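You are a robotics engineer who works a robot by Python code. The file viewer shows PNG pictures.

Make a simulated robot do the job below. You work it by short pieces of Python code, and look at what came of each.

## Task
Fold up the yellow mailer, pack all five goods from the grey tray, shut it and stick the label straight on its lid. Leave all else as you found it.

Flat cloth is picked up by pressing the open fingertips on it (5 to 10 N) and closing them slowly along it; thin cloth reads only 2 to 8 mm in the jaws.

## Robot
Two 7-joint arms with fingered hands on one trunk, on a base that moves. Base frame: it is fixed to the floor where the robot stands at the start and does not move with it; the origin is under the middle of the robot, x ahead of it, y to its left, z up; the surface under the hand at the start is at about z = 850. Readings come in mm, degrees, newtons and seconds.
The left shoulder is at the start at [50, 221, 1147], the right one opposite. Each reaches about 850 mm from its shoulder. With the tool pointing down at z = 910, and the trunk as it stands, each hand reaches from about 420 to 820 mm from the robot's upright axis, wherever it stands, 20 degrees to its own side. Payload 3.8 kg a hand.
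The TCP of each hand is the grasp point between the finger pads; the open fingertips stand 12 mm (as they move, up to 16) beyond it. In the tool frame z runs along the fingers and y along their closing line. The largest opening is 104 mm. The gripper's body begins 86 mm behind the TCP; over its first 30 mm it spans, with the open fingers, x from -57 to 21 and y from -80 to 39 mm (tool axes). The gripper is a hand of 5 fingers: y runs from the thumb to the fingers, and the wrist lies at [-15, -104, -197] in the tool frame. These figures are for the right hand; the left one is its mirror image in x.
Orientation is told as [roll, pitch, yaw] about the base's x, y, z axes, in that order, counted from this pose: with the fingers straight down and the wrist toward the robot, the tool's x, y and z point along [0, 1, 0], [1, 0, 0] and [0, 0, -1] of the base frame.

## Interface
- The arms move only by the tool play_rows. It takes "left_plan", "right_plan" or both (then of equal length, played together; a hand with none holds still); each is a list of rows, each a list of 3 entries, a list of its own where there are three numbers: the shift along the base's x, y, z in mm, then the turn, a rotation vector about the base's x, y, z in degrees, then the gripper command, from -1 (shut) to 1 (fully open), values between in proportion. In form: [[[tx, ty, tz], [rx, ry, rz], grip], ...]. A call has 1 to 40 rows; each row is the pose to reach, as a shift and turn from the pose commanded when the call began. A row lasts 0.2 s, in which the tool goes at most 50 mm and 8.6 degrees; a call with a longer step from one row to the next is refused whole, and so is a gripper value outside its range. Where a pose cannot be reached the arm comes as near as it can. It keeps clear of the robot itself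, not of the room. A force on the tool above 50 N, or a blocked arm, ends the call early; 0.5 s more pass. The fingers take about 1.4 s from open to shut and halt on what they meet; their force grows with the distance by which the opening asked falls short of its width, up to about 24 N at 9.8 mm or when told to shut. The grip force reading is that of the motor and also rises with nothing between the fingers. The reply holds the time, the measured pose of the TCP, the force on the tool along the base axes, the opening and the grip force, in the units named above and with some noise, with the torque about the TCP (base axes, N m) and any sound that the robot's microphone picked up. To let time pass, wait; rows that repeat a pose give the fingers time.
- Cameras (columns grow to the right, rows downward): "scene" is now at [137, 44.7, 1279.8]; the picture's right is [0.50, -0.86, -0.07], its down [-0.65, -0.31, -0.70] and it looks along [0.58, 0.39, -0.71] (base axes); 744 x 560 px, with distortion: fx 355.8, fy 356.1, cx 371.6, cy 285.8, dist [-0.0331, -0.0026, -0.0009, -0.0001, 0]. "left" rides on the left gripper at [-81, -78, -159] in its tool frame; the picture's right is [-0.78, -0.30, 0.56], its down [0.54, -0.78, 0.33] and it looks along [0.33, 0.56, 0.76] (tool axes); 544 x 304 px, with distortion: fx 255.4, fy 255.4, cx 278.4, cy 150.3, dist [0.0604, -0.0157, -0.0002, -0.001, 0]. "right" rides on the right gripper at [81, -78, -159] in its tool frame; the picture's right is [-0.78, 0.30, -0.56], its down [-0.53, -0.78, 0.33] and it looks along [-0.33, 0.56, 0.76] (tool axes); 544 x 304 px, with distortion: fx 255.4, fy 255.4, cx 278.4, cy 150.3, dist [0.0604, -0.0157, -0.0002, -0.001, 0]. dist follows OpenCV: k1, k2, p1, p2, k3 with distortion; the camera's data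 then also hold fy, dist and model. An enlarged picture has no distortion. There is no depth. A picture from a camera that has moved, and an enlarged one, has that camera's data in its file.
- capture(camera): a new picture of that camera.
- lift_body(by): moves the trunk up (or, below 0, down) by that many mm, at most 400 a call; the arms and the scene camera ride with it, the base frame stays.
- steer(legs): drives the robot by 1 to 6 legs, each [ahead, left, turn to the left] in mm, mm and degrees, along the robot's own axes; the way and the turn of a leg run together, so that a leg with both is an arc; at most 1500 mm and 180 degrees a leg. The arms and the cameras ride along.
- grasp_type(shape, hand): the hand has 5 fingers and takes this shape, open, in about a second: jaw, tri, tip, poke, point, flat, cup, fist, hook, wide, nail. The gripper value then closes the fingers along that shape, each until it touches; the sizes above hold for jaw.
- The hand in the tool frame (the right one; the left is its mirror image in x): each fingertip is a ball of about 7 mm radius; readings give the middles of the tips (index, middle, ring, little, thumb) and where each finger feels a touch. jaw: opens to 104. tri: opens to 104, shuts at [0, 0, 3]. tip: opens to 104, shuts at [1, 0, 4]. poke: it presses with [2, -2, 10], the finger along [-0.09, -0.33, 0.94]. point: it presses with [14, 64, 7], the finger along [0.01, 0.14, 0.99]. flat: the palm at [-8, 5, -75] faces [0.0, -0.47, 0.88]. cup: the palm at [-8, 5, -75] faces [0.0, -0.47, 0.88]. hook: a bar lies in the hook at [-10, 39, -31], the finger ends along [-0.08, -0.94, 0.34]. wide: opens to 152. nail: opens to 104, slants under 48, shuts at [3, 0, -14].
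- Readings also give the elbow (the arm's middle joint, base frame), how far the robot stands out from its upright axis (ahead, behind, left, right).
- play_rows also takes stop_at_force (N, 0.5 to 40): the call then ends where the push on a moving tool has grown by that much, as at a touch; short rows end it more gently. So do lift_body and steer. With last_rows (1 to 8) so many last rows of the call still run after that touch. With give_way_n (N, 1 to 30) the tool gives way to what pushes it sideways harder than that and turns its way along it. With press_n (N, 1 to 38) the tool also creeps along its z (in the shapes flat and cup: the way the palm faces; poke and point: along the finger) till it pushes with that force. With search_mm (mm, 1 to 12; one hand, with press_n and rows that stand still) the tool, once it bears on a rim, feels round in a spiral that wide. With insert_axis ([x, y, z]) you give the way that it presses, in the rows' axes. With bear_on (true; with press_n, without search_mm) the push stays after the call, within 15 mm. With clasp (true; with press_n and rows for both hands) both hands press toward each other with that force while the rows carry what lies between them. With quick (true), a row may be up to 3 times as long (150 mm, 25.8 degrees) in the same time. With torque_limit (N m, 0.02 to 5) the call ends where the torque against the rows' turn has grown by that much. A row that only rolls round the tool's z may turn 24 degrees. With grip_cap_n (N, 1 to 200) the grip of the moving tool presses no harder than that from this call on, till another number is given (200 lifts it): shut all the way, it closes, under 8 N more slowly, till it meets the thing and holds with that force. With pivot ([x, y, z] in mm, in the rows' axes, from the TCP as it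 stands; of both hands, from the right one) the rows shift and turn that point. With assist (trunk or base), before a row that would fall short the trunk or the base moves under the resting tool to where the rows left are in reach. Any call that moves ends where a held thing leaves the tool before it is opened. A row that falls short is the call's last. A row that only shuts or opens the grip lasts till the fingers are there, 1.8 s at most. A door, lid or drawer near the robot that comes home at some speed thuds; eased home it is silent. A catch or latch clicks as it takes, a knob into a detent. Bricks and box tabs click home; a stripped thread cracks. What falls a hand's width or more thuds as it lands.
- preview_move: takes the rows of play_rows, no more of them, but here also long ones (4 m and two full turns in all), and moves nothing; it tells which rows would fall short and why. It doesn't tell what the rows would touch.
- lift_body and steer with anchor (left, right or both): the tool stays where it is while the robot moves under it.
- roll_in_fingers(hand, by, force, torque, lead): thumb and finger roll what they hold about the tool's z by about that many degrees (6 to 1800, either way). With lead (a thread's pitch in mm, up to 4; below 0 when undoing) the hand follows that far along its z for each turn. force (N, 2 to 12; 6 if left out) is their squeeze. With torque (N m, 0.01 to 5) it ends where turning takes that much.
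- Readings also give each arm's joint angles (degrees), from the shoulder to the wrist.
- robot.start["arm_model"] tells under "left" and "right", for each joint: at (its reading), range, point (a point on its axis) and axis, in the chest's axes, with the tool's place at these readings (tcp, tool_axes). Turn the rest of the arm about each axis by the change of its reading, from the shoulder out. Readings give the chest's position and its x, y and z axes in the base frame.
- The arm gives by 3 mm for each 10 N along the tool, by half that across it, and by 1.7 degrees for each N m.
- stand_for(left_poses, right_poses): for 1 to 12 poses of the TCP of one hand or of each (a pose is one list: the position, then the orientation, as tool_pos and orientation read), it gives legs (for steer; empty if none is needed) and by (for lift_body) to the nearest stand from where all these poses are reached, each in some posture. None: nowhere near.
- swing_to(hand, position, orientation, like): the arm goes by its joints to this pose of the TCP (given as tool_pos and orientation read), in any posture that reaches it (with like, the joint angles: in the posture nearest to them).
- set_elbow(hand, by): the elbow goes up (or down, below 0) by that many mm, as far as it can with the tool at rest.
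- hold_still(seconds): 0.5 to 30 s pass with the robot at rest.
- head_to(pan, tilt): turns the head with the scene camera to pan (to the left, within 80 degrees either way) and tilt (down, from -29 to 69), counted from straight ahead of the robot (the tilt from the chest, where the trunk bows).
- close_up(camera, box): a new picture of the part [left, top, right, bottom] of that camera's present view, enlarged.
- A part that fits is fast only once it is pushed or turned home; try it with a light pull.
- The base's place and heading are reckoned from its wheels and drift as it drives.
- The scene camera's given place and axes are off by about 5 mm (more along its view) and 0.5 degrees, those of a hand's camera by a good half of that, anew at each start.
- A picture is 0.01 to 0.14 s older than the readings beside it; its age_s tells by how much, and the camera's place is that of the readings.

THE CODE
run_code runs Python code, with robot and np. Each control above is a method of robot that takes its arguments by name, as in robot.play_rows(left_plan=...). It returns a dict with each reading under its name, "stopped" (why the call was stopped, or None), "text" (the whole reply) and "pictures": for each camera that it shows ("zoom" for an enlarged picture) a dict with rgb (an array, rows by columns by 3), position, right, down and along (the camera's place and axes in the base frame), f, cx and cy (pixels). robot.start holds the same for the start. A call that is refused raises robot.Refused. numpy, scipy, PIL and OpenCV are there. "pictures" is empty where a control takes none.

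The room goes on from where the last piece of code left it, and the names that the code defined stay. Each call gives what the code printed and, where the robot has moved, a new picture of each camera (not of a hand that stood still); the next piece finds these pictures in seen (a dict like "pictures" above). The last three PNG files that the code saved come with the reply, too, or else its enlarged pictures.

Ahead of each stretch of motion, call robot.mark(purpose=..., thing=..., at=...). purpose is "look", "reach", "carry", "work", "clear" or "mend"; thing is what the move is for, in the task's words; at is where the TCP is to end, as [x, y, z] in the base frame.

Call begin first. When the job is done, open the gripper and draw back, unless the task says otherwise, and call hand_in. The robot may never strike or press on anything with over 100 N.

Request:
begin()

```text
The code runs in /workdir/runs/start0.
time_s: 0.0
left_tool_pos: [318.4, 411.5, 977.9]
left_orientation: [-0.1, 0.0, 0.0]
left_wrist_force: [0.1, 0.6, 0.4]
left_wrist_torque: [-0.01, -0.03, 0.01]
left_width: 103.8
left_grasp_force: 0.0
left_shape: jaw
left_fingertips: [[-6.0, 58.0, 3.6], [10.6, 59.1, 3.9], [28.0, 59.9, -0.1], [43.5, 57.2, -19.3], [0.7, -58.8, 1.9]]
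left_joint angles: [-12.7, 36.9, 56.2, 141.2, 64.2, -101.8, 3.0]
left_elbow: [-11.0, 414.0, 935.5]
right_tool_pos: [555.2, 69.3, 1025.9]
right_orientation: [0.0, 0.0, 0.0]
right_wrist_force: [-0.4, -0.1, 0.5]
right_wrist_torque: [0.0, 0.02, 0.01]
right_width: 103.6
right_grasp_force: 0.0
right_shape: jaw
right_fingertips: [[5.9, 57.9, 2.7], [-11.8, 59.2, 4.2], [-28.1, 58.8, -0.7], [-43.0, 56.5, -19.0], [-0.3, -59.4, 2.0]]
right_joint angles: [95.0, 10.4, -74.1, 86.8, -129.7, 93.6, -110.6]
right_elbow: [344.0, -245.0, 1140.1]
trunk travel left (down, up): [-225.0, 231.0]
robot x, y, heading: [-1.5, -0.5, 0.1]
stands out: [632.0, 316.0, 481.0, 313.0]
chest position: [11.1, -0.5, 1152.6]
chest axes: [[0.99, 0.0, -0.141], [0.0, 1.0, -0.0001], [0.141, 0.0001, 0.99]]
head pan, tilt: [30.2, 38.7]
at 0 s; pictures: scene, right, left
```

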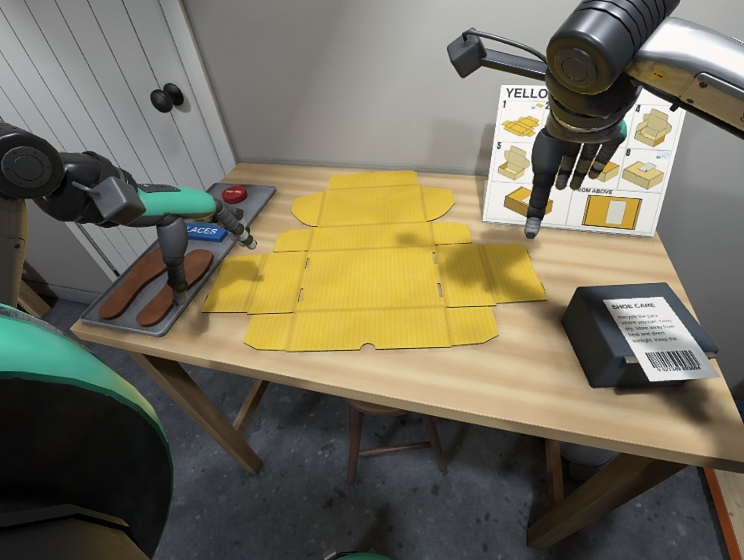

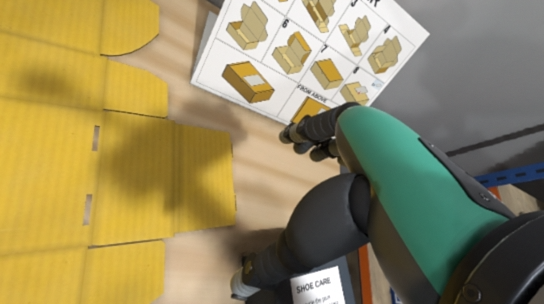

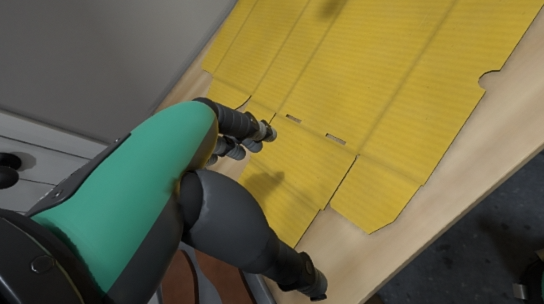

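```python
import numpy as np, cv2
from PIL import Image
print(robot.start.keys())
p=robot.start['pictures']['scene']
print({k:v for k,v in p.items() if k!='rgb'})
print(robot.start['arm_model'])
def save(pic,name): Image.fromarray(np.asarray(pic['rgb']).astype(np.uint8)).save(name)
a=robot.close_up(camera='scene',box=[470,70,700,250]); save(a['pictures']['zoom'],'a.png'); print(a['text'])
a=robot.close_up(camera='right',box=[180,0,440,150]); save(a['pictures']['zoom'],'b.png')
a=robot.close_up(camera='scene',box=[60,150,320,350]); save(a['pictures']['zoom'],'c.png')
```

```text
dict_keys(['stopped', 'text', 'time_s', 'left_tool_pos', 'left_orientation', 'left_wrist_force', 'left_wrist_torque', 'left_width', 'left_grasp_force', 'left_shape', 'left_fingertips', 'left_joint angles', 'left_elbow', 'right_tool_pos', 'right_orientation', 'right_wrist_force', 'right_wrist_torque', 'right_width', 'right_grasp_force', 'right_shape', 'right_fingertips', 'right_joint angles', 'right_elbow', 'trunk travel left (down, up)', 'robot x, y, heading', 'stands out', 'chest position', 'chest axes', 'head pan, tilt', 'pictures', 'arm_model'])
{'position': array([ 137. ,   44.7, 1279.8]), 'right': array([ 0.4974, -0.8646, -0.0708]), 'down': array([-0.6452, -0.3142, -0.6964]), 'along': array([ 0.5799,  0.392 , -0.7141]), 'f': 355.8, 'cx': 371.6, 'cy': 285.8, 'fy': 356.1, 'dist': array([-0.0331, -0.0026, -0.0009, -0.0001,  0.    ]), 'model': 'radial', 'age_s': 0.069}
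{'left': {'at': [-12.72, 36.9, 56.23, 141.18, 64.24, -101.75, 3.0], 'range': [[-66.0, 170.0], [-23.0, 147.0], [-147.0, 147.0], [2.0, 144.0], [-164.0, 164.0], [-115.0, 115.0], [-172.0, 172.0]], 'point': [[39.7, 151.9, 0.2], [39.7, 221.0, 0.3], [24.3, 273.6, -68.1], [7.6, 416.0, -216.7], [76.7, 437.1, -135.0], [198.4, 425.7, 51.5], [237.4, 425.6, 12.7]], 'axis': [[0.0, -1.0, -0.0001], [0.9755, 0.0, -0.22], [0.176, -0.6005, 0.78], [0.7374, -0.4445, -0.5085], [-0.5459, 0.0512, -0.8363], [-0.0378, -0.9986, -0.0364], [-0.7083, 0.001, 0.7059]], 'slides': [False, False, False, False, False, False, False], 'tcp': [329.6, 410.4, -129.1], 'tool_axes': [[0.0008, 1.0, -0.0006], [0.99, -0.0007, 0.1408], [0.1408, -0.0008, -0.99]]}, 'right': {'at': [95.02, 10.38, -74.09, 86.76, -129.72, 93.57, -110.59], 'range': [[-66.0, 170.0], [-23.0, 147.0], [-147.0, 147.0], [2.0, 144.0], [-164.0, 164.0], [-115.0, 115.0], [-172.0, 172.0]], 'point': [[39.7, -152.2, 0.2], [39.7, -221.2, 0.2], [125.6, -237.0, 7.8], [330.3, -245.9, 33.9], [380.3, -154.7, 66.7], [425.8, 53.6, 132.0], [464.7, 53.6, 93.2]], 'axis': [[0.0, -1.0, -0.0001], [0.0876, 0.0001, -0.9962], [0.9799, -0.1802, 0.0862], [-0.1335, -0.2698, 0.9536], [0.2037, 0.9342, 0.2928], [-0.6607, 0.3518, -0.6631], [0.7084, 0.0001, -0.7058]], 'slides': [False, False, False, False, False, False, False], 'tcp': [557.0, 68.7, -48.5], 'tool_axes': [[0.0001, 1.0, 0.0002], [0.99, -0.0001, 0.141], [0.141, 0.0002, -0.99]]}}
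2.97 times; it has an f, cx and cy of its own
at 0 s; pictures: a.png, b.png, c.png
```

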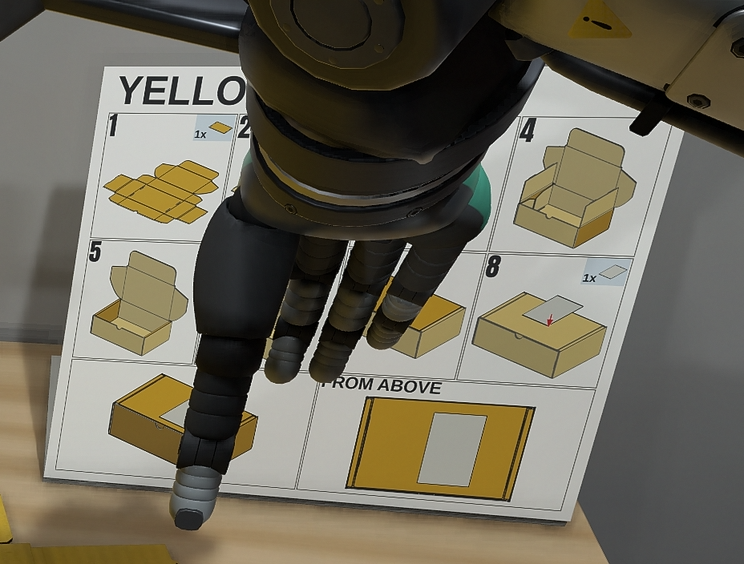

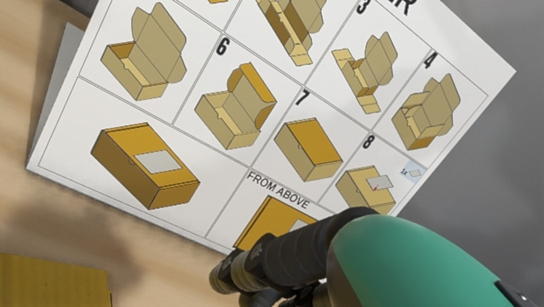

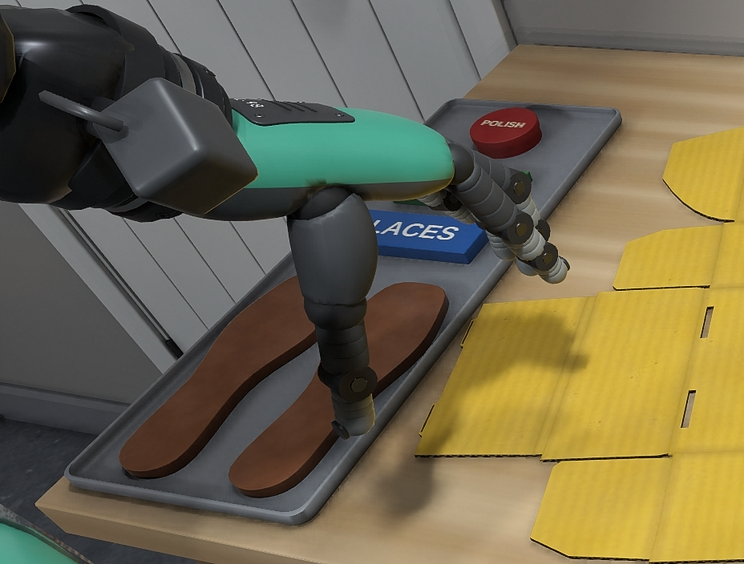

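```python
a=robot.close_up(camera='right',box=[280,0,400,70]); save(a['pictures']['zoom'],'a.png')
a=robot.close_up(camera='scene',box=[190,150,390,360]); save(a['pictures']['zoom'],'b.png'); zb=a['pictures']['zoom']
a=robot.close_up(camera='scene',box=[360,150,560,360]); save(a['pictures']['zoom'],'c.png'); zc=a['pictures']['zoom']
print({k:v for k,v in zb.items() if k!='rgb'}, zb['rgb'].shape)
```

```text
{'position': array([ 137. ,   44.7, 1279.8]), 'right': array([ 0.4974, -0.8646, -0.0708]), 'down': array([-0.6452, -0.3142, -0.6964]), 'along': array([ 0.5799,  0.392 , -0.7141]), 'f': 945.1, 'cx': 591.7, 'cy': 364.9, 'age_s': 0.069} (564, 744, 3)
at 0 s; pictures: a.png, b.png, c.png
```

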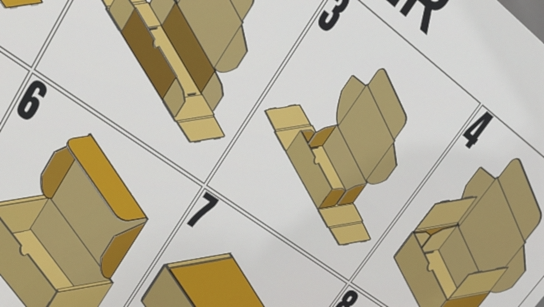

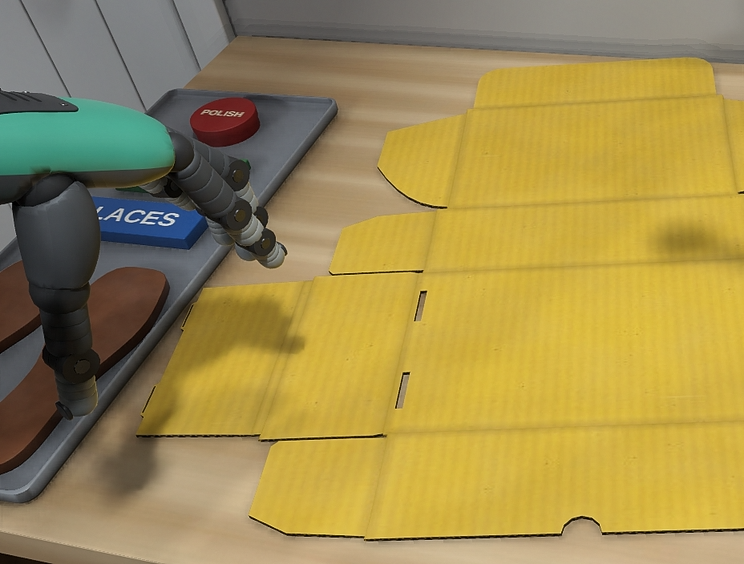

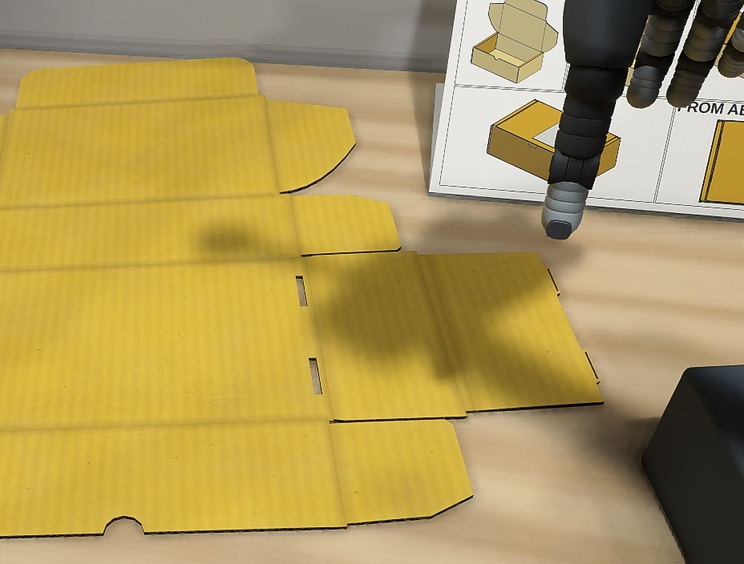

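```python
helpers = r'''
import numpy as np, cv2
from PIL import Image, ImageDraw
from scipy.spatial.transform import Rotation as Rot
def save(pic,name):
    a = pic['rgb'] if isinstance(pic,dict) else pic
    Image.fromarray(np.asarray(a).astype(np.uint8)).save(name)
def KD(p):
    K=np.array([[p['f'],0,p['cx']],[0,p.get('fy',p['f']),p['cy']],[0,0,1.]])
    D=np.array(p.get('dist',np.zeros(5)),float)
    return K,D
def Rc(p):
    M=np.array([p['right'],p['down'],p['along']],float)
    u,s,vt=np.linalg.svd(M); return u@vt
def ray(p,uv):
    K,D=KD(p)
    xy=cv2.undistortPoints(np.array(uv,float).reshape(-1,1,2),K,D).reshape(-1,2)
    d=np.c_[xy,np.ones(len(xy))]@Rc(p)
    return d/np.linalg.norm(d,axis=1)[:,None]
def onz(p,uv,z):
    d=ray(p,uv); o=np.array(p['position'],float)
    t=(z-o[2])/d[:,2]
    r=o+d*t[:,None]
    return r[0] if np.ndim(uv)==1 else r
def proj(p,X):
    K,D=KD(p); X2=np.array(X,float).reshape(-1,3)
    c=(X2-np.array(p['position'],float))@Rc(p).T
    x=c[:,0]/c[:,2]; y=c[:,1]/c[:,2]; r2=x*x+y*y
    k=1+D[0]*r2+D[1]*r2*r2+D[4]*r2**3
    xd=x*k+2*D[2]*x*y+D[3]*(r2+2*x*x); yd=y*k+D[2]*(r2+2*y*y)+2*D[3]*x*y
    uv=np.c_[K[0,0]*xd+K[0,2],K[1,1]*yd+K[1,2]]
    uv[(c[:,2]<=0)|(r2>3.5)]=-1e4
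    return uv[0] if np.ndim(X)==1 else uv
def tri(obs):
    A=np.zeros((3,3));b=np.zeros(3)
    for p,uv in obs:
        d=ray(p,uv)[0]; M=np.eye(3)-np.outer(d,d); A+=M; b+=M@np.array(p['position'],float)
    X=np.linalg.solve(A,b)
    res=[np.linalg.norm(np.cross(X-np.array(p['position']),ray(p,uv)[0])) for p,uv in obs]
    return X,res
def ortho(p,o,ex,ey,xr,yr,s=1.5,grid=50):
    # image: columns along ex, rows along -ey
    o=np.array(o,float);ex=np.array(ex,float);ey=np.array(ey,float)
    xs=np.arange(xr[0],xr[1],1/s); ys=np.arange(yr[1],yr[0],-1/s)
    XX,YY=np.meshgrid(xs,ys)
    P=o+XX.reshape(-1,1)*ex+YY.reshape(-1,1)*ey
    uv=proj(p,P).reshape(XX.shape+(2,)).astype(np.float32)
    im=cv2.remap(np.asarray(p['rgb']).astype(np.uint8),uv[...,0],uv[...,1],cv2.INTER_CUBIC)
    if grid:
        ov=im.copy()
        for gx in np.arange(np.ceil(xr[0]/grid)*grid,xr[1],grid):
            c=int(round((gx-xr[0])*s)); cv2.line(ov,(c,0),(c,im.shape[0]),(0,0,255),1); cv2.putText(im,str(int(gx)),(c+2,12),0,0.4,(255,255,255),1);cv2.putText(ov,str(int(gx)),(c+2,12),0,0.4,(255,255,255),1)
        for gy in np.arange(np.ceil(yr[0]/grid)*grid,yr[1],grid):
            r=int(round((yr[1]-gy)*s)); cv2.line(ov,(0,r),(im.shape[1],r),(0,0,255),1); cv2.putText(im,str(int(gy)),(2,r-2),0,0.4,(255,255,255),1);cv2.putText(ov,str(int(gy)),(2,r-2),0,0.4,(255,255,255),1)
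        im=cv2.addWeighted(im,0.75,ov,0.25,0)
    return im
'''
open('helpers.py','w').write(helpers); exec(helpers)
S0=robot.start['pictures']
im=ortho(S0['scene'],[0,0,853],[0,-1,0],[1,0,0],(-850,350),(50,1000),s=1.0)
save(im,'a.png')
np.set_printoptions(precision=1,suppress=True,linewidth=160)
pts={'fl':(365,538),'fearL_tip':(250,515),'sideL_f':(136,435),'sideL_b':(202,288),'baseFL':(386,433),'baseBL':(423,271),'lidBL':(447,208),'lidFL':(468,109),'tuckL':(490,68)}
for k,v in pts.items(): print(k,onz(zb,v,853))
pts={'fr':(346,524),'sideR_f':(604,402),'sideR_b':(540,253),'baseFR':(331,420),'baseBR':(302,256),'lidBR':(281,192),'lidFR':(265,96),'tuckR':(240,58)}
for k,v in pts.items(): print(k,onz(zc,v,853))
```

```text
fl [314.2 325.1 853. ]
fearL_tip [295.9 394.4 853. ]
sideL_f [307.5 503.  853. ]
sideL_b [427.3 570.6 853. ]
baseFL [379.3 362.5 853. ]
baseBL [511.8 434.6 853. ]
lidBL [580.6 463.4 853. ]
lidFL [707.  532.6 853. ]
tuckL [775.  555.5 853. ]
fr [430.6 117.6 853. ]
sideR_f [577.8  16.7 853. ]
sideR_b [698.   81.6 853. ]
baseFR [495.3 151.7 853. ]
baseBR [627.4 225.7 853. ]
lidBR [690.8 269.4 853. ]
lidFR [813. 338. 853.]
tuckR [864.8 386.2 853. ]
at 0 s; pictures: a.png
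```

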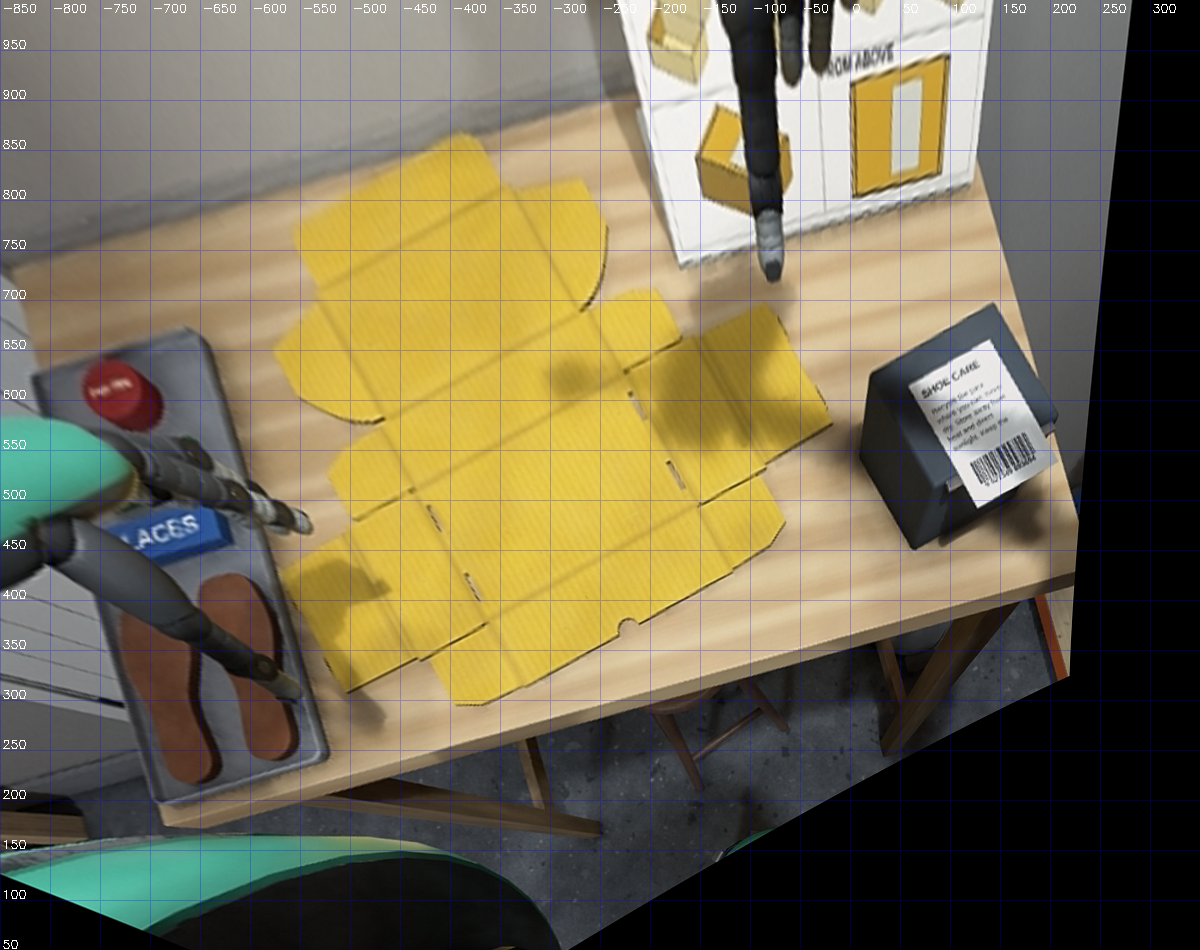

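```python
th=np.radians(28.8); O=np.array([503.4,293.6,853]); EU=np.array([np.sin(th),-np.cos(th),0]); EV=np.array([np.cos(th),np.sin(th),0])
big=robot.close_up(camera='scene',box=[180,150,560,370])['pictures']['zoom']
imL=ortho(zb,O,EU,EV,(-310,310),(-180,400),s=2,grid=20)
imR=ortho(zc,O,EU,EV,(-310,310),(-180,400),s=2,grid=20)
im=np.concatenate([imL[:,:620],imR[:,620:]],1); save(im,'a.png')
save(ortho(S0['left'],O,EU,EV,(-310,310),(-180,400),s=2,grid=20),'b.png')
save(ortho(S0['right'],O,EU,EV,(-310,310),(-180,400),s=2,grid=20),'c.png')
```

```text
at 0 s; pictures: a.png, b.png, c.png
```

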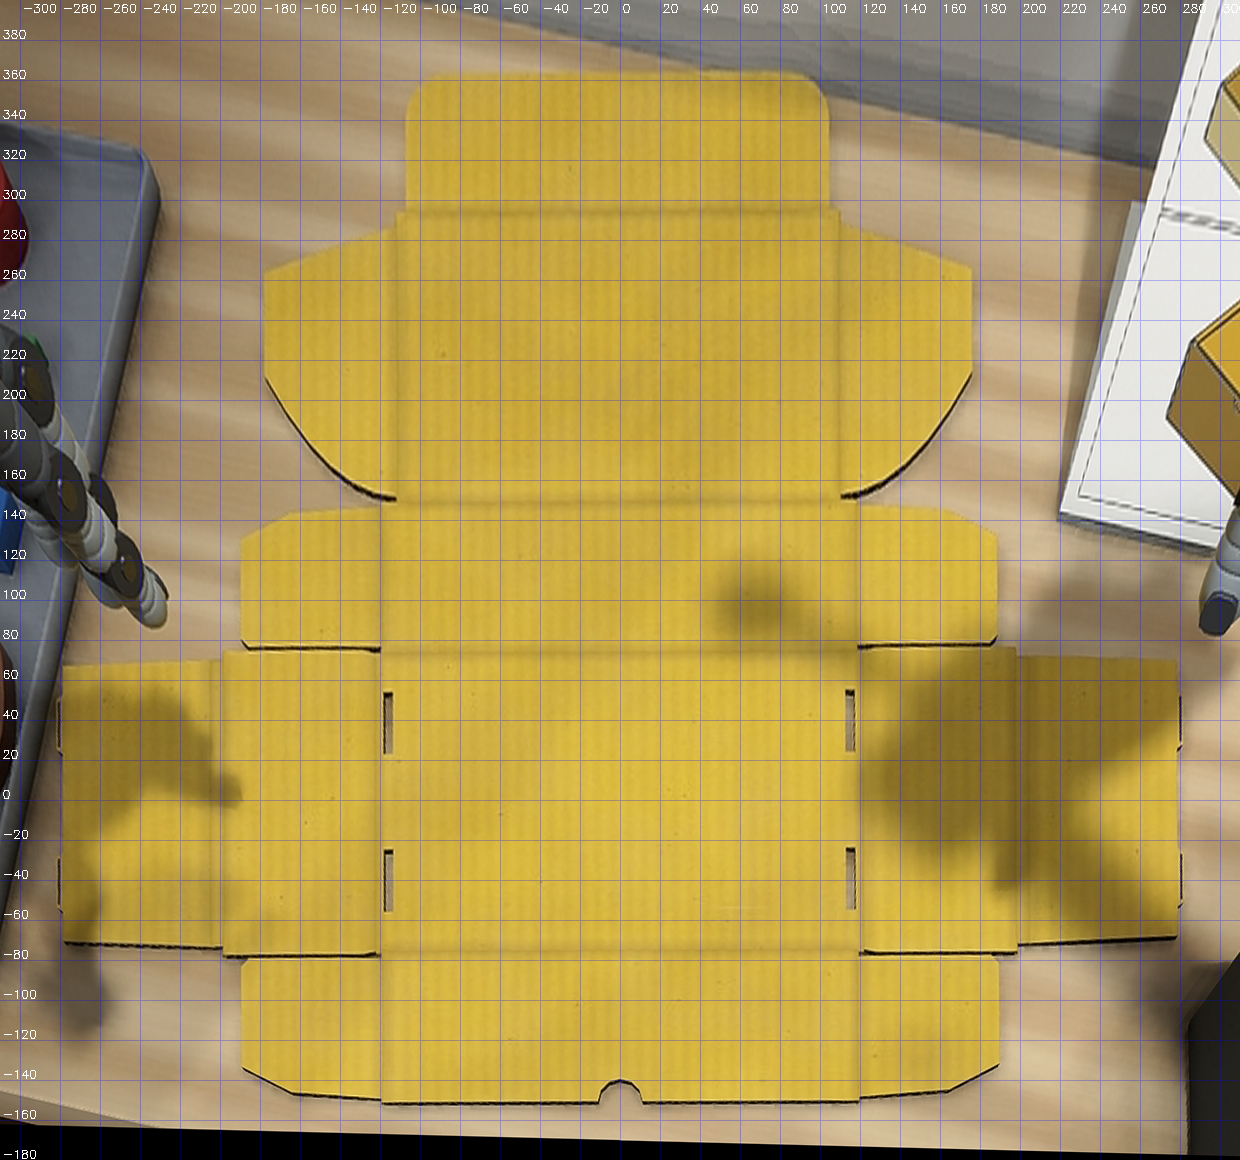

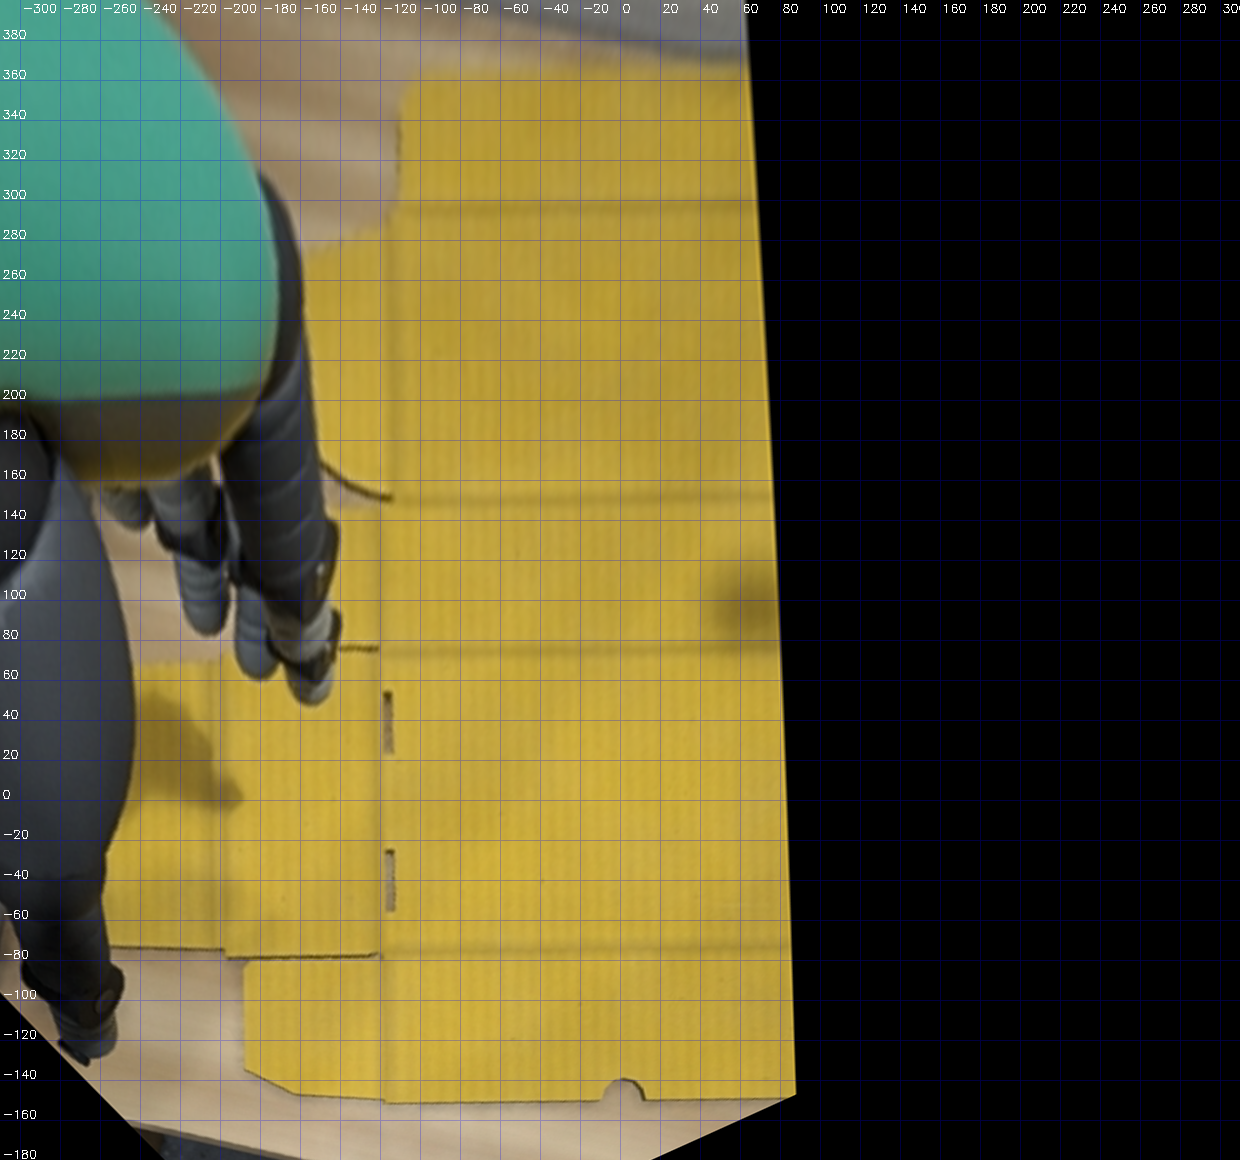

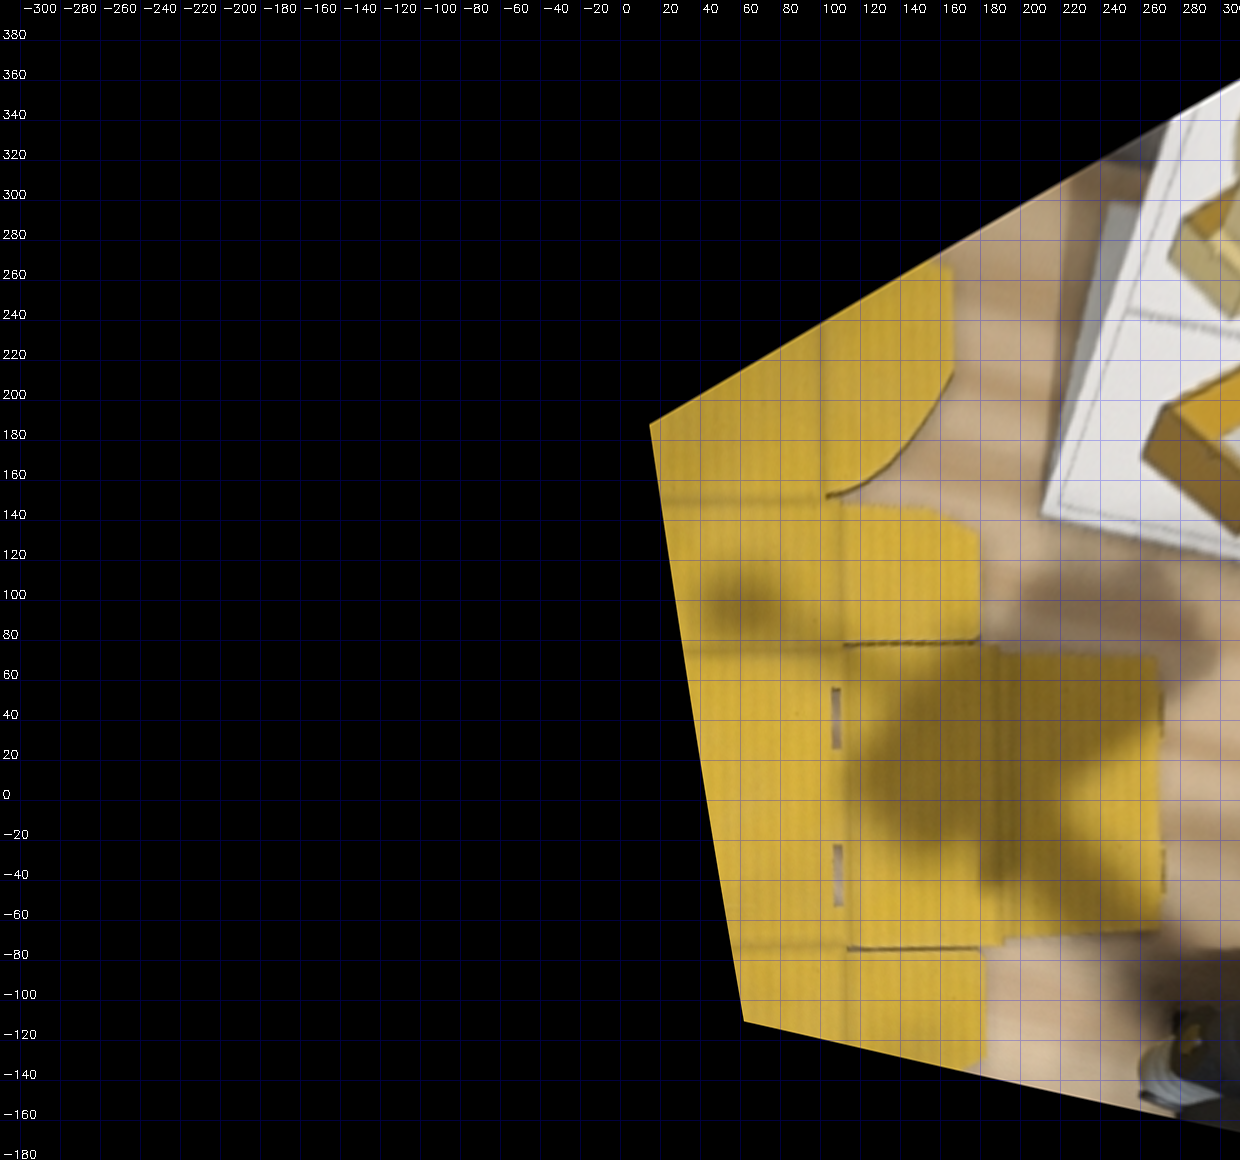

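```python
sc=S0['scene']
for k,v in {'stool1':(352,482),'stool2':(443,472),'legL':(257,472),'legR':(532,545)}.items(): print(k,onz(sc,v,0))
for z in (200,300,400): print('basefront',z,onz(sc,(355,552),z))
for k,v in {'tabFL':(72,329),'tabFR':(742,466),'tabBL':(240,164)}.items(): print(k,onz(sc,v,850))
a=robot.close_up(camera='scene',box=[150,190,274,320]); save(a['pictures']['zoom'],'a.png')
a=robot.close_up(camera='left',box=[200,90,340,170]); save(a['pictures']['zoom'],'b.png')
a=robot.close_up(camera='scene',box=[550,270,744,400]); save(a['pictures']['zoom'],'c.png')
```

```text
stool1 [361.1 353.4   0. ]
stool2 [532.8 103.1   0. ]
legL [227.5 657.4   0. ]
legR [ 466.5 -202.3    0. ]
basefront 200 [191.6 212.3 200. ]
basefront 300 [186.5 196.8 300. ]
basefront 400 [181.5 181.3 400. ]
tabFL [176.9 683.8 850. ]
tabFR [ 425.  -224.8  850. ]
tabBL [729.  834.3 850. ]
at 0 s; pictures: a.png, b.png, c.png
```

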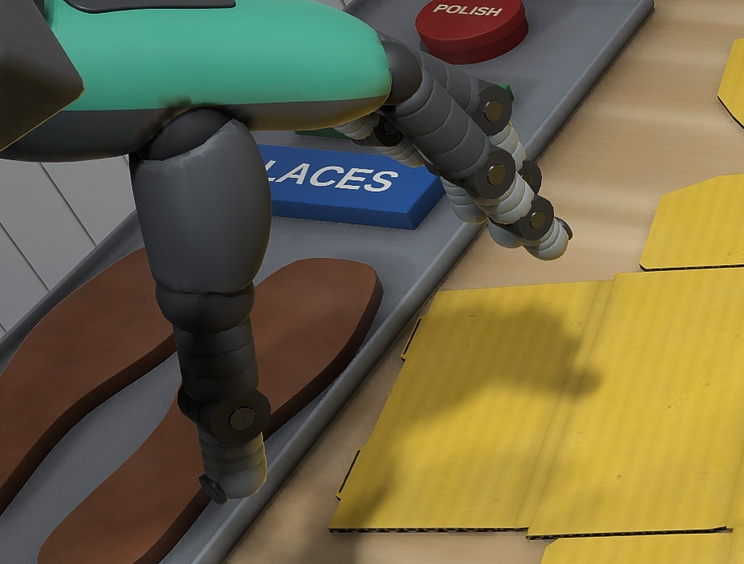

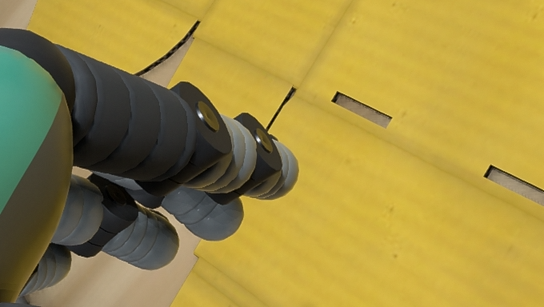

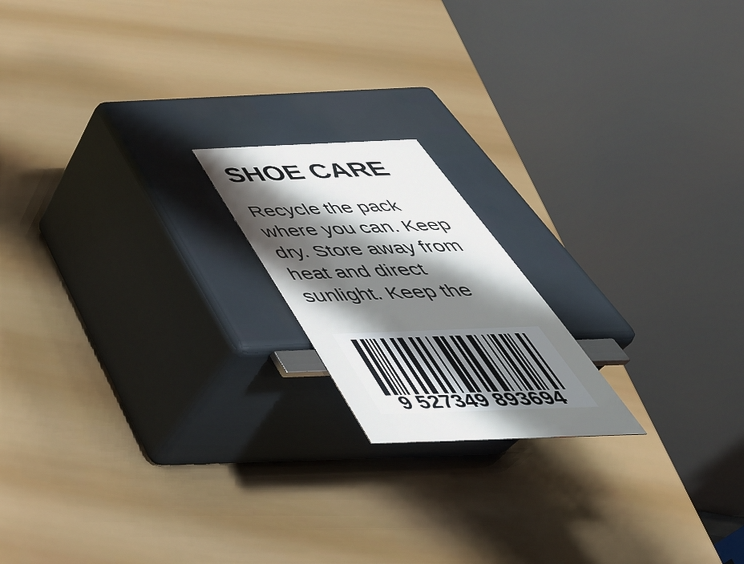

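```python
h2 = r'''
R0=np.array([[0,1,0],[1,0,0],[0,0,-1.]]).T
def o2R(o): return Rot.from_euler('xyz',o,degrees=True).as_matrix()@R0
def R2o(R): return Rot.from_matrix(R@R0.T).as_euler('xyz',degrees=True)
ST={}
def upd(r):
    for k,v in r.items():
        if k not in('pictures','text'): ST[k]=v
    return r
def pose(h): return np.array(ST[h+'_tool_pos'],float),o2R(ST[h+'_orientation'])
'''
exec(h2); upd(robot.start)
robot.mark(purpose='reach',thing='yellow mailer',at=[453,329,1026])
r=upd(robot.steer(legs=[[0,0,29]])); print(r['text'])
r=upd(robot.head_to(pan=0,tilt=36))
r=upd(robot.grasp_type(shape='nail',hand='right'))
r=upd(robot.grasp_type(shape='nail',hand='left')); print(r['text'])
```

```text
time_s: 1.7
left_tool_pos: [76.5, 515.0, 976.8]
left_orientation: [0.0, -0.1, 29.3]
left_wrist_force: [-0.5, 0.4, 0.3]
left_wrist_torque: [0.01, -0.01, -0.03]
left_width: 103.8
left_grasp_force: 0.0
left_shape: jaw
left_fingertips: [[-6.0, 58.0, 3.6], [10.6, 59.1, 3.9], [28.0, 59.9, -0.1], [43.5, 57.2, -19.3], [0.7, -58.8, 1.9]]
left_joint angles: [-12.7, 36.8, 56.3, 141.2, 64.3, -101.7, 3.0]
left_elbow: [-215.0, 358.0, 938.3]
right_tool_pos: [450.6, 332.5, 1025.3]
right_orientation: [-0.1, 0.1, 29.3]
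right_wrist_force: [0.2, 0.8, 0.9]
right_wrist_torque: [-0.01, -0.01, 0.05]
right_width: 103.6
right_grasp_force: 0.1
right_shape: jaw
right_fingertips: [[5.9, 57.9, 2.7], [-11.8, 59.2, 4.2], [-28.1, 58.8, -0.7], [-43.0, 56.5, -19.0], [-0.3, -59.4, 2.0]]
right_joint angles: [95.1, 10.3, -74.1, 86.7, -129.7, 93.6, -110.6]
right_elbow: [421.4, -43.2, 1139.5]
trunk travel left (down, up): [-225.0, 231.0]
robot x, y, heading: [-2.4, -0.1, 29.4]
stands out: [632.0, 371.0, 481.0, 355.0]
chest position: [8.9, 6.1, 1151.9]
chest axes: [[0.8635, 0.4843, -0.1407], [-0.4893, 0.8721, -0.0008], [0.1223, 0.0695, 0.9901]]
head pan, tilt: [30.2, 38.7]
time_s: 5.2
left_tool_pos: [78.2, 514.8, 977.2]
left_orientation: [-0.2, 0.0, 29.2]
left_wrist_force: [0.2, -0.4, 0.6]
left_wrist_torque: [-0.01, 0.02, -0.01]
left_width: 98.1
left_grasp_force: 0.1
left_shape: nail
left_fingertips: [[0.3, 57.7, 1.6], [8.4, -3.9, -42.9], [24.9, -6.2, -52.3], [36.6, -10.1, -57.0], [0.7, -58.8, 1.9]]
left_joint angles: [-12.7, 36.9, 56.2, 141.2, 64.2, -101.8, 3.0]
left_elbow: [-214.1, 357.5, 934.3]
right_tool_pos: [450.9, 330.9, 1025.3]
right_orientation: [0.1, 0.0, 29.3]
right_wrist_force: [0.1, 0.5, 0.8]
right_wrist_torque: [-0.01, -0.03, 0.01]
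right_width: 97.6
right_grasp_force: 0.0
right_shape: nail
right_fingertips: [[-0.1, 57.4, 1.6], [-7.6, -3.6, -47.5], [-24.4, -7.8, -55.2], [-36.2, -9.5, -61.6], [-0.1, -59.8, 2.0]]
right_joint angles: [95.0, 10.4, -74.1, 86.8, -129.7, 93.6, -110.6]
right_elbow: [420.8, -46.2, 1137.0]
trunk travel left (down, up): [-225.0, 231.0]
robot x, y, heading: [-2.4, -0.1, 29.4]
stands out: [623.0, 371.0, 481.0, 355.0]
chest position: [9.8, 6.8, 1152.7]
chest axes: [[0.8637, 0.4839, -0.141], [-0.4888, 0.8724, -0.0001], [0.1229, 0.069, 0.99]]
head pan, tilt: [0.0, 36.1]
at 5 s; pictures: scene, right, left
```

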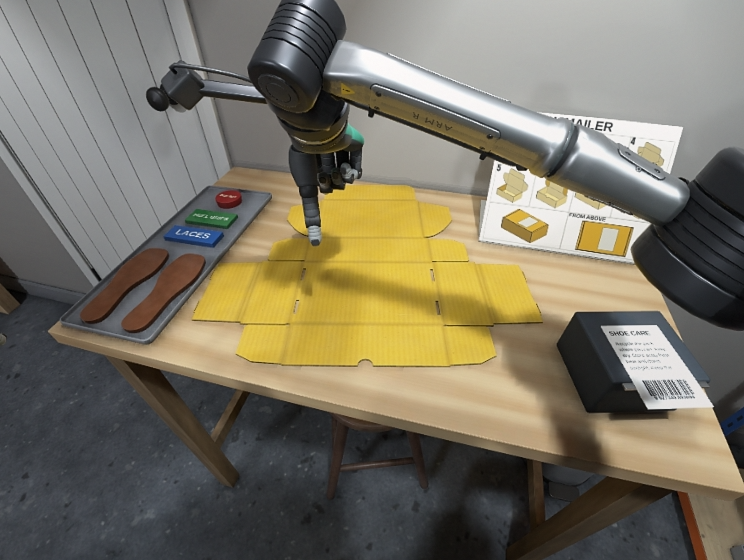

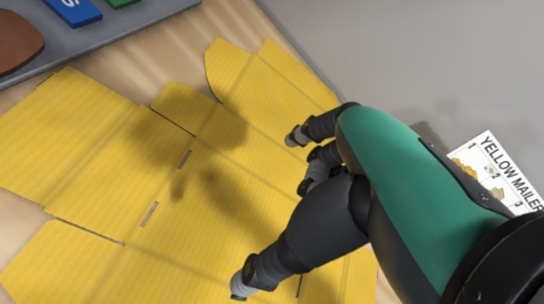

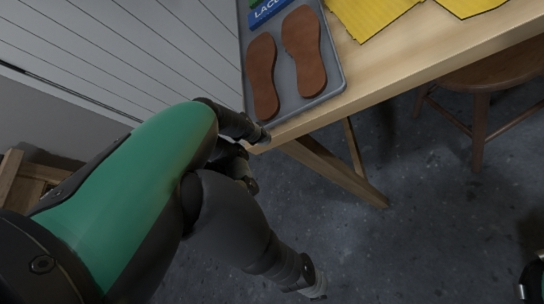

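```python
S1=dict(seen)
print(S1['scene']['position'],S1['right']['position'])
z1=robot.close_up(camera='scene',box=[170,170,370,380])['pictures']['zoom']
z2=robot.close_up(camera='scene',box=[355,170,555,380])['pictures']['zoom']
zt=robot.close_up(camera='scene',box=[50,175,290,355])['pictures']['zoom']
imL=ortho(z1,O,EU,EV,(-310,310),(-180,200),s=2,grid=20)
imR=ortho(z2,O,EU,EV,(-310,310),(-180,200),s=2,grid=20)
save(np.concatenate([imL[:,:620],imR[:,620:]],1),'a.png')
save(ortho(S1['right'],O,EU,EV,(-310,310),(-180,200),s=2,grid=20),'b.png')
save(zt,'c.png')
```

```text
[ 131.7   74.1 1281.9] [ 343.3  364.9 1184.5]
at 8 s; pictures: a.png, b.png, c.png
```

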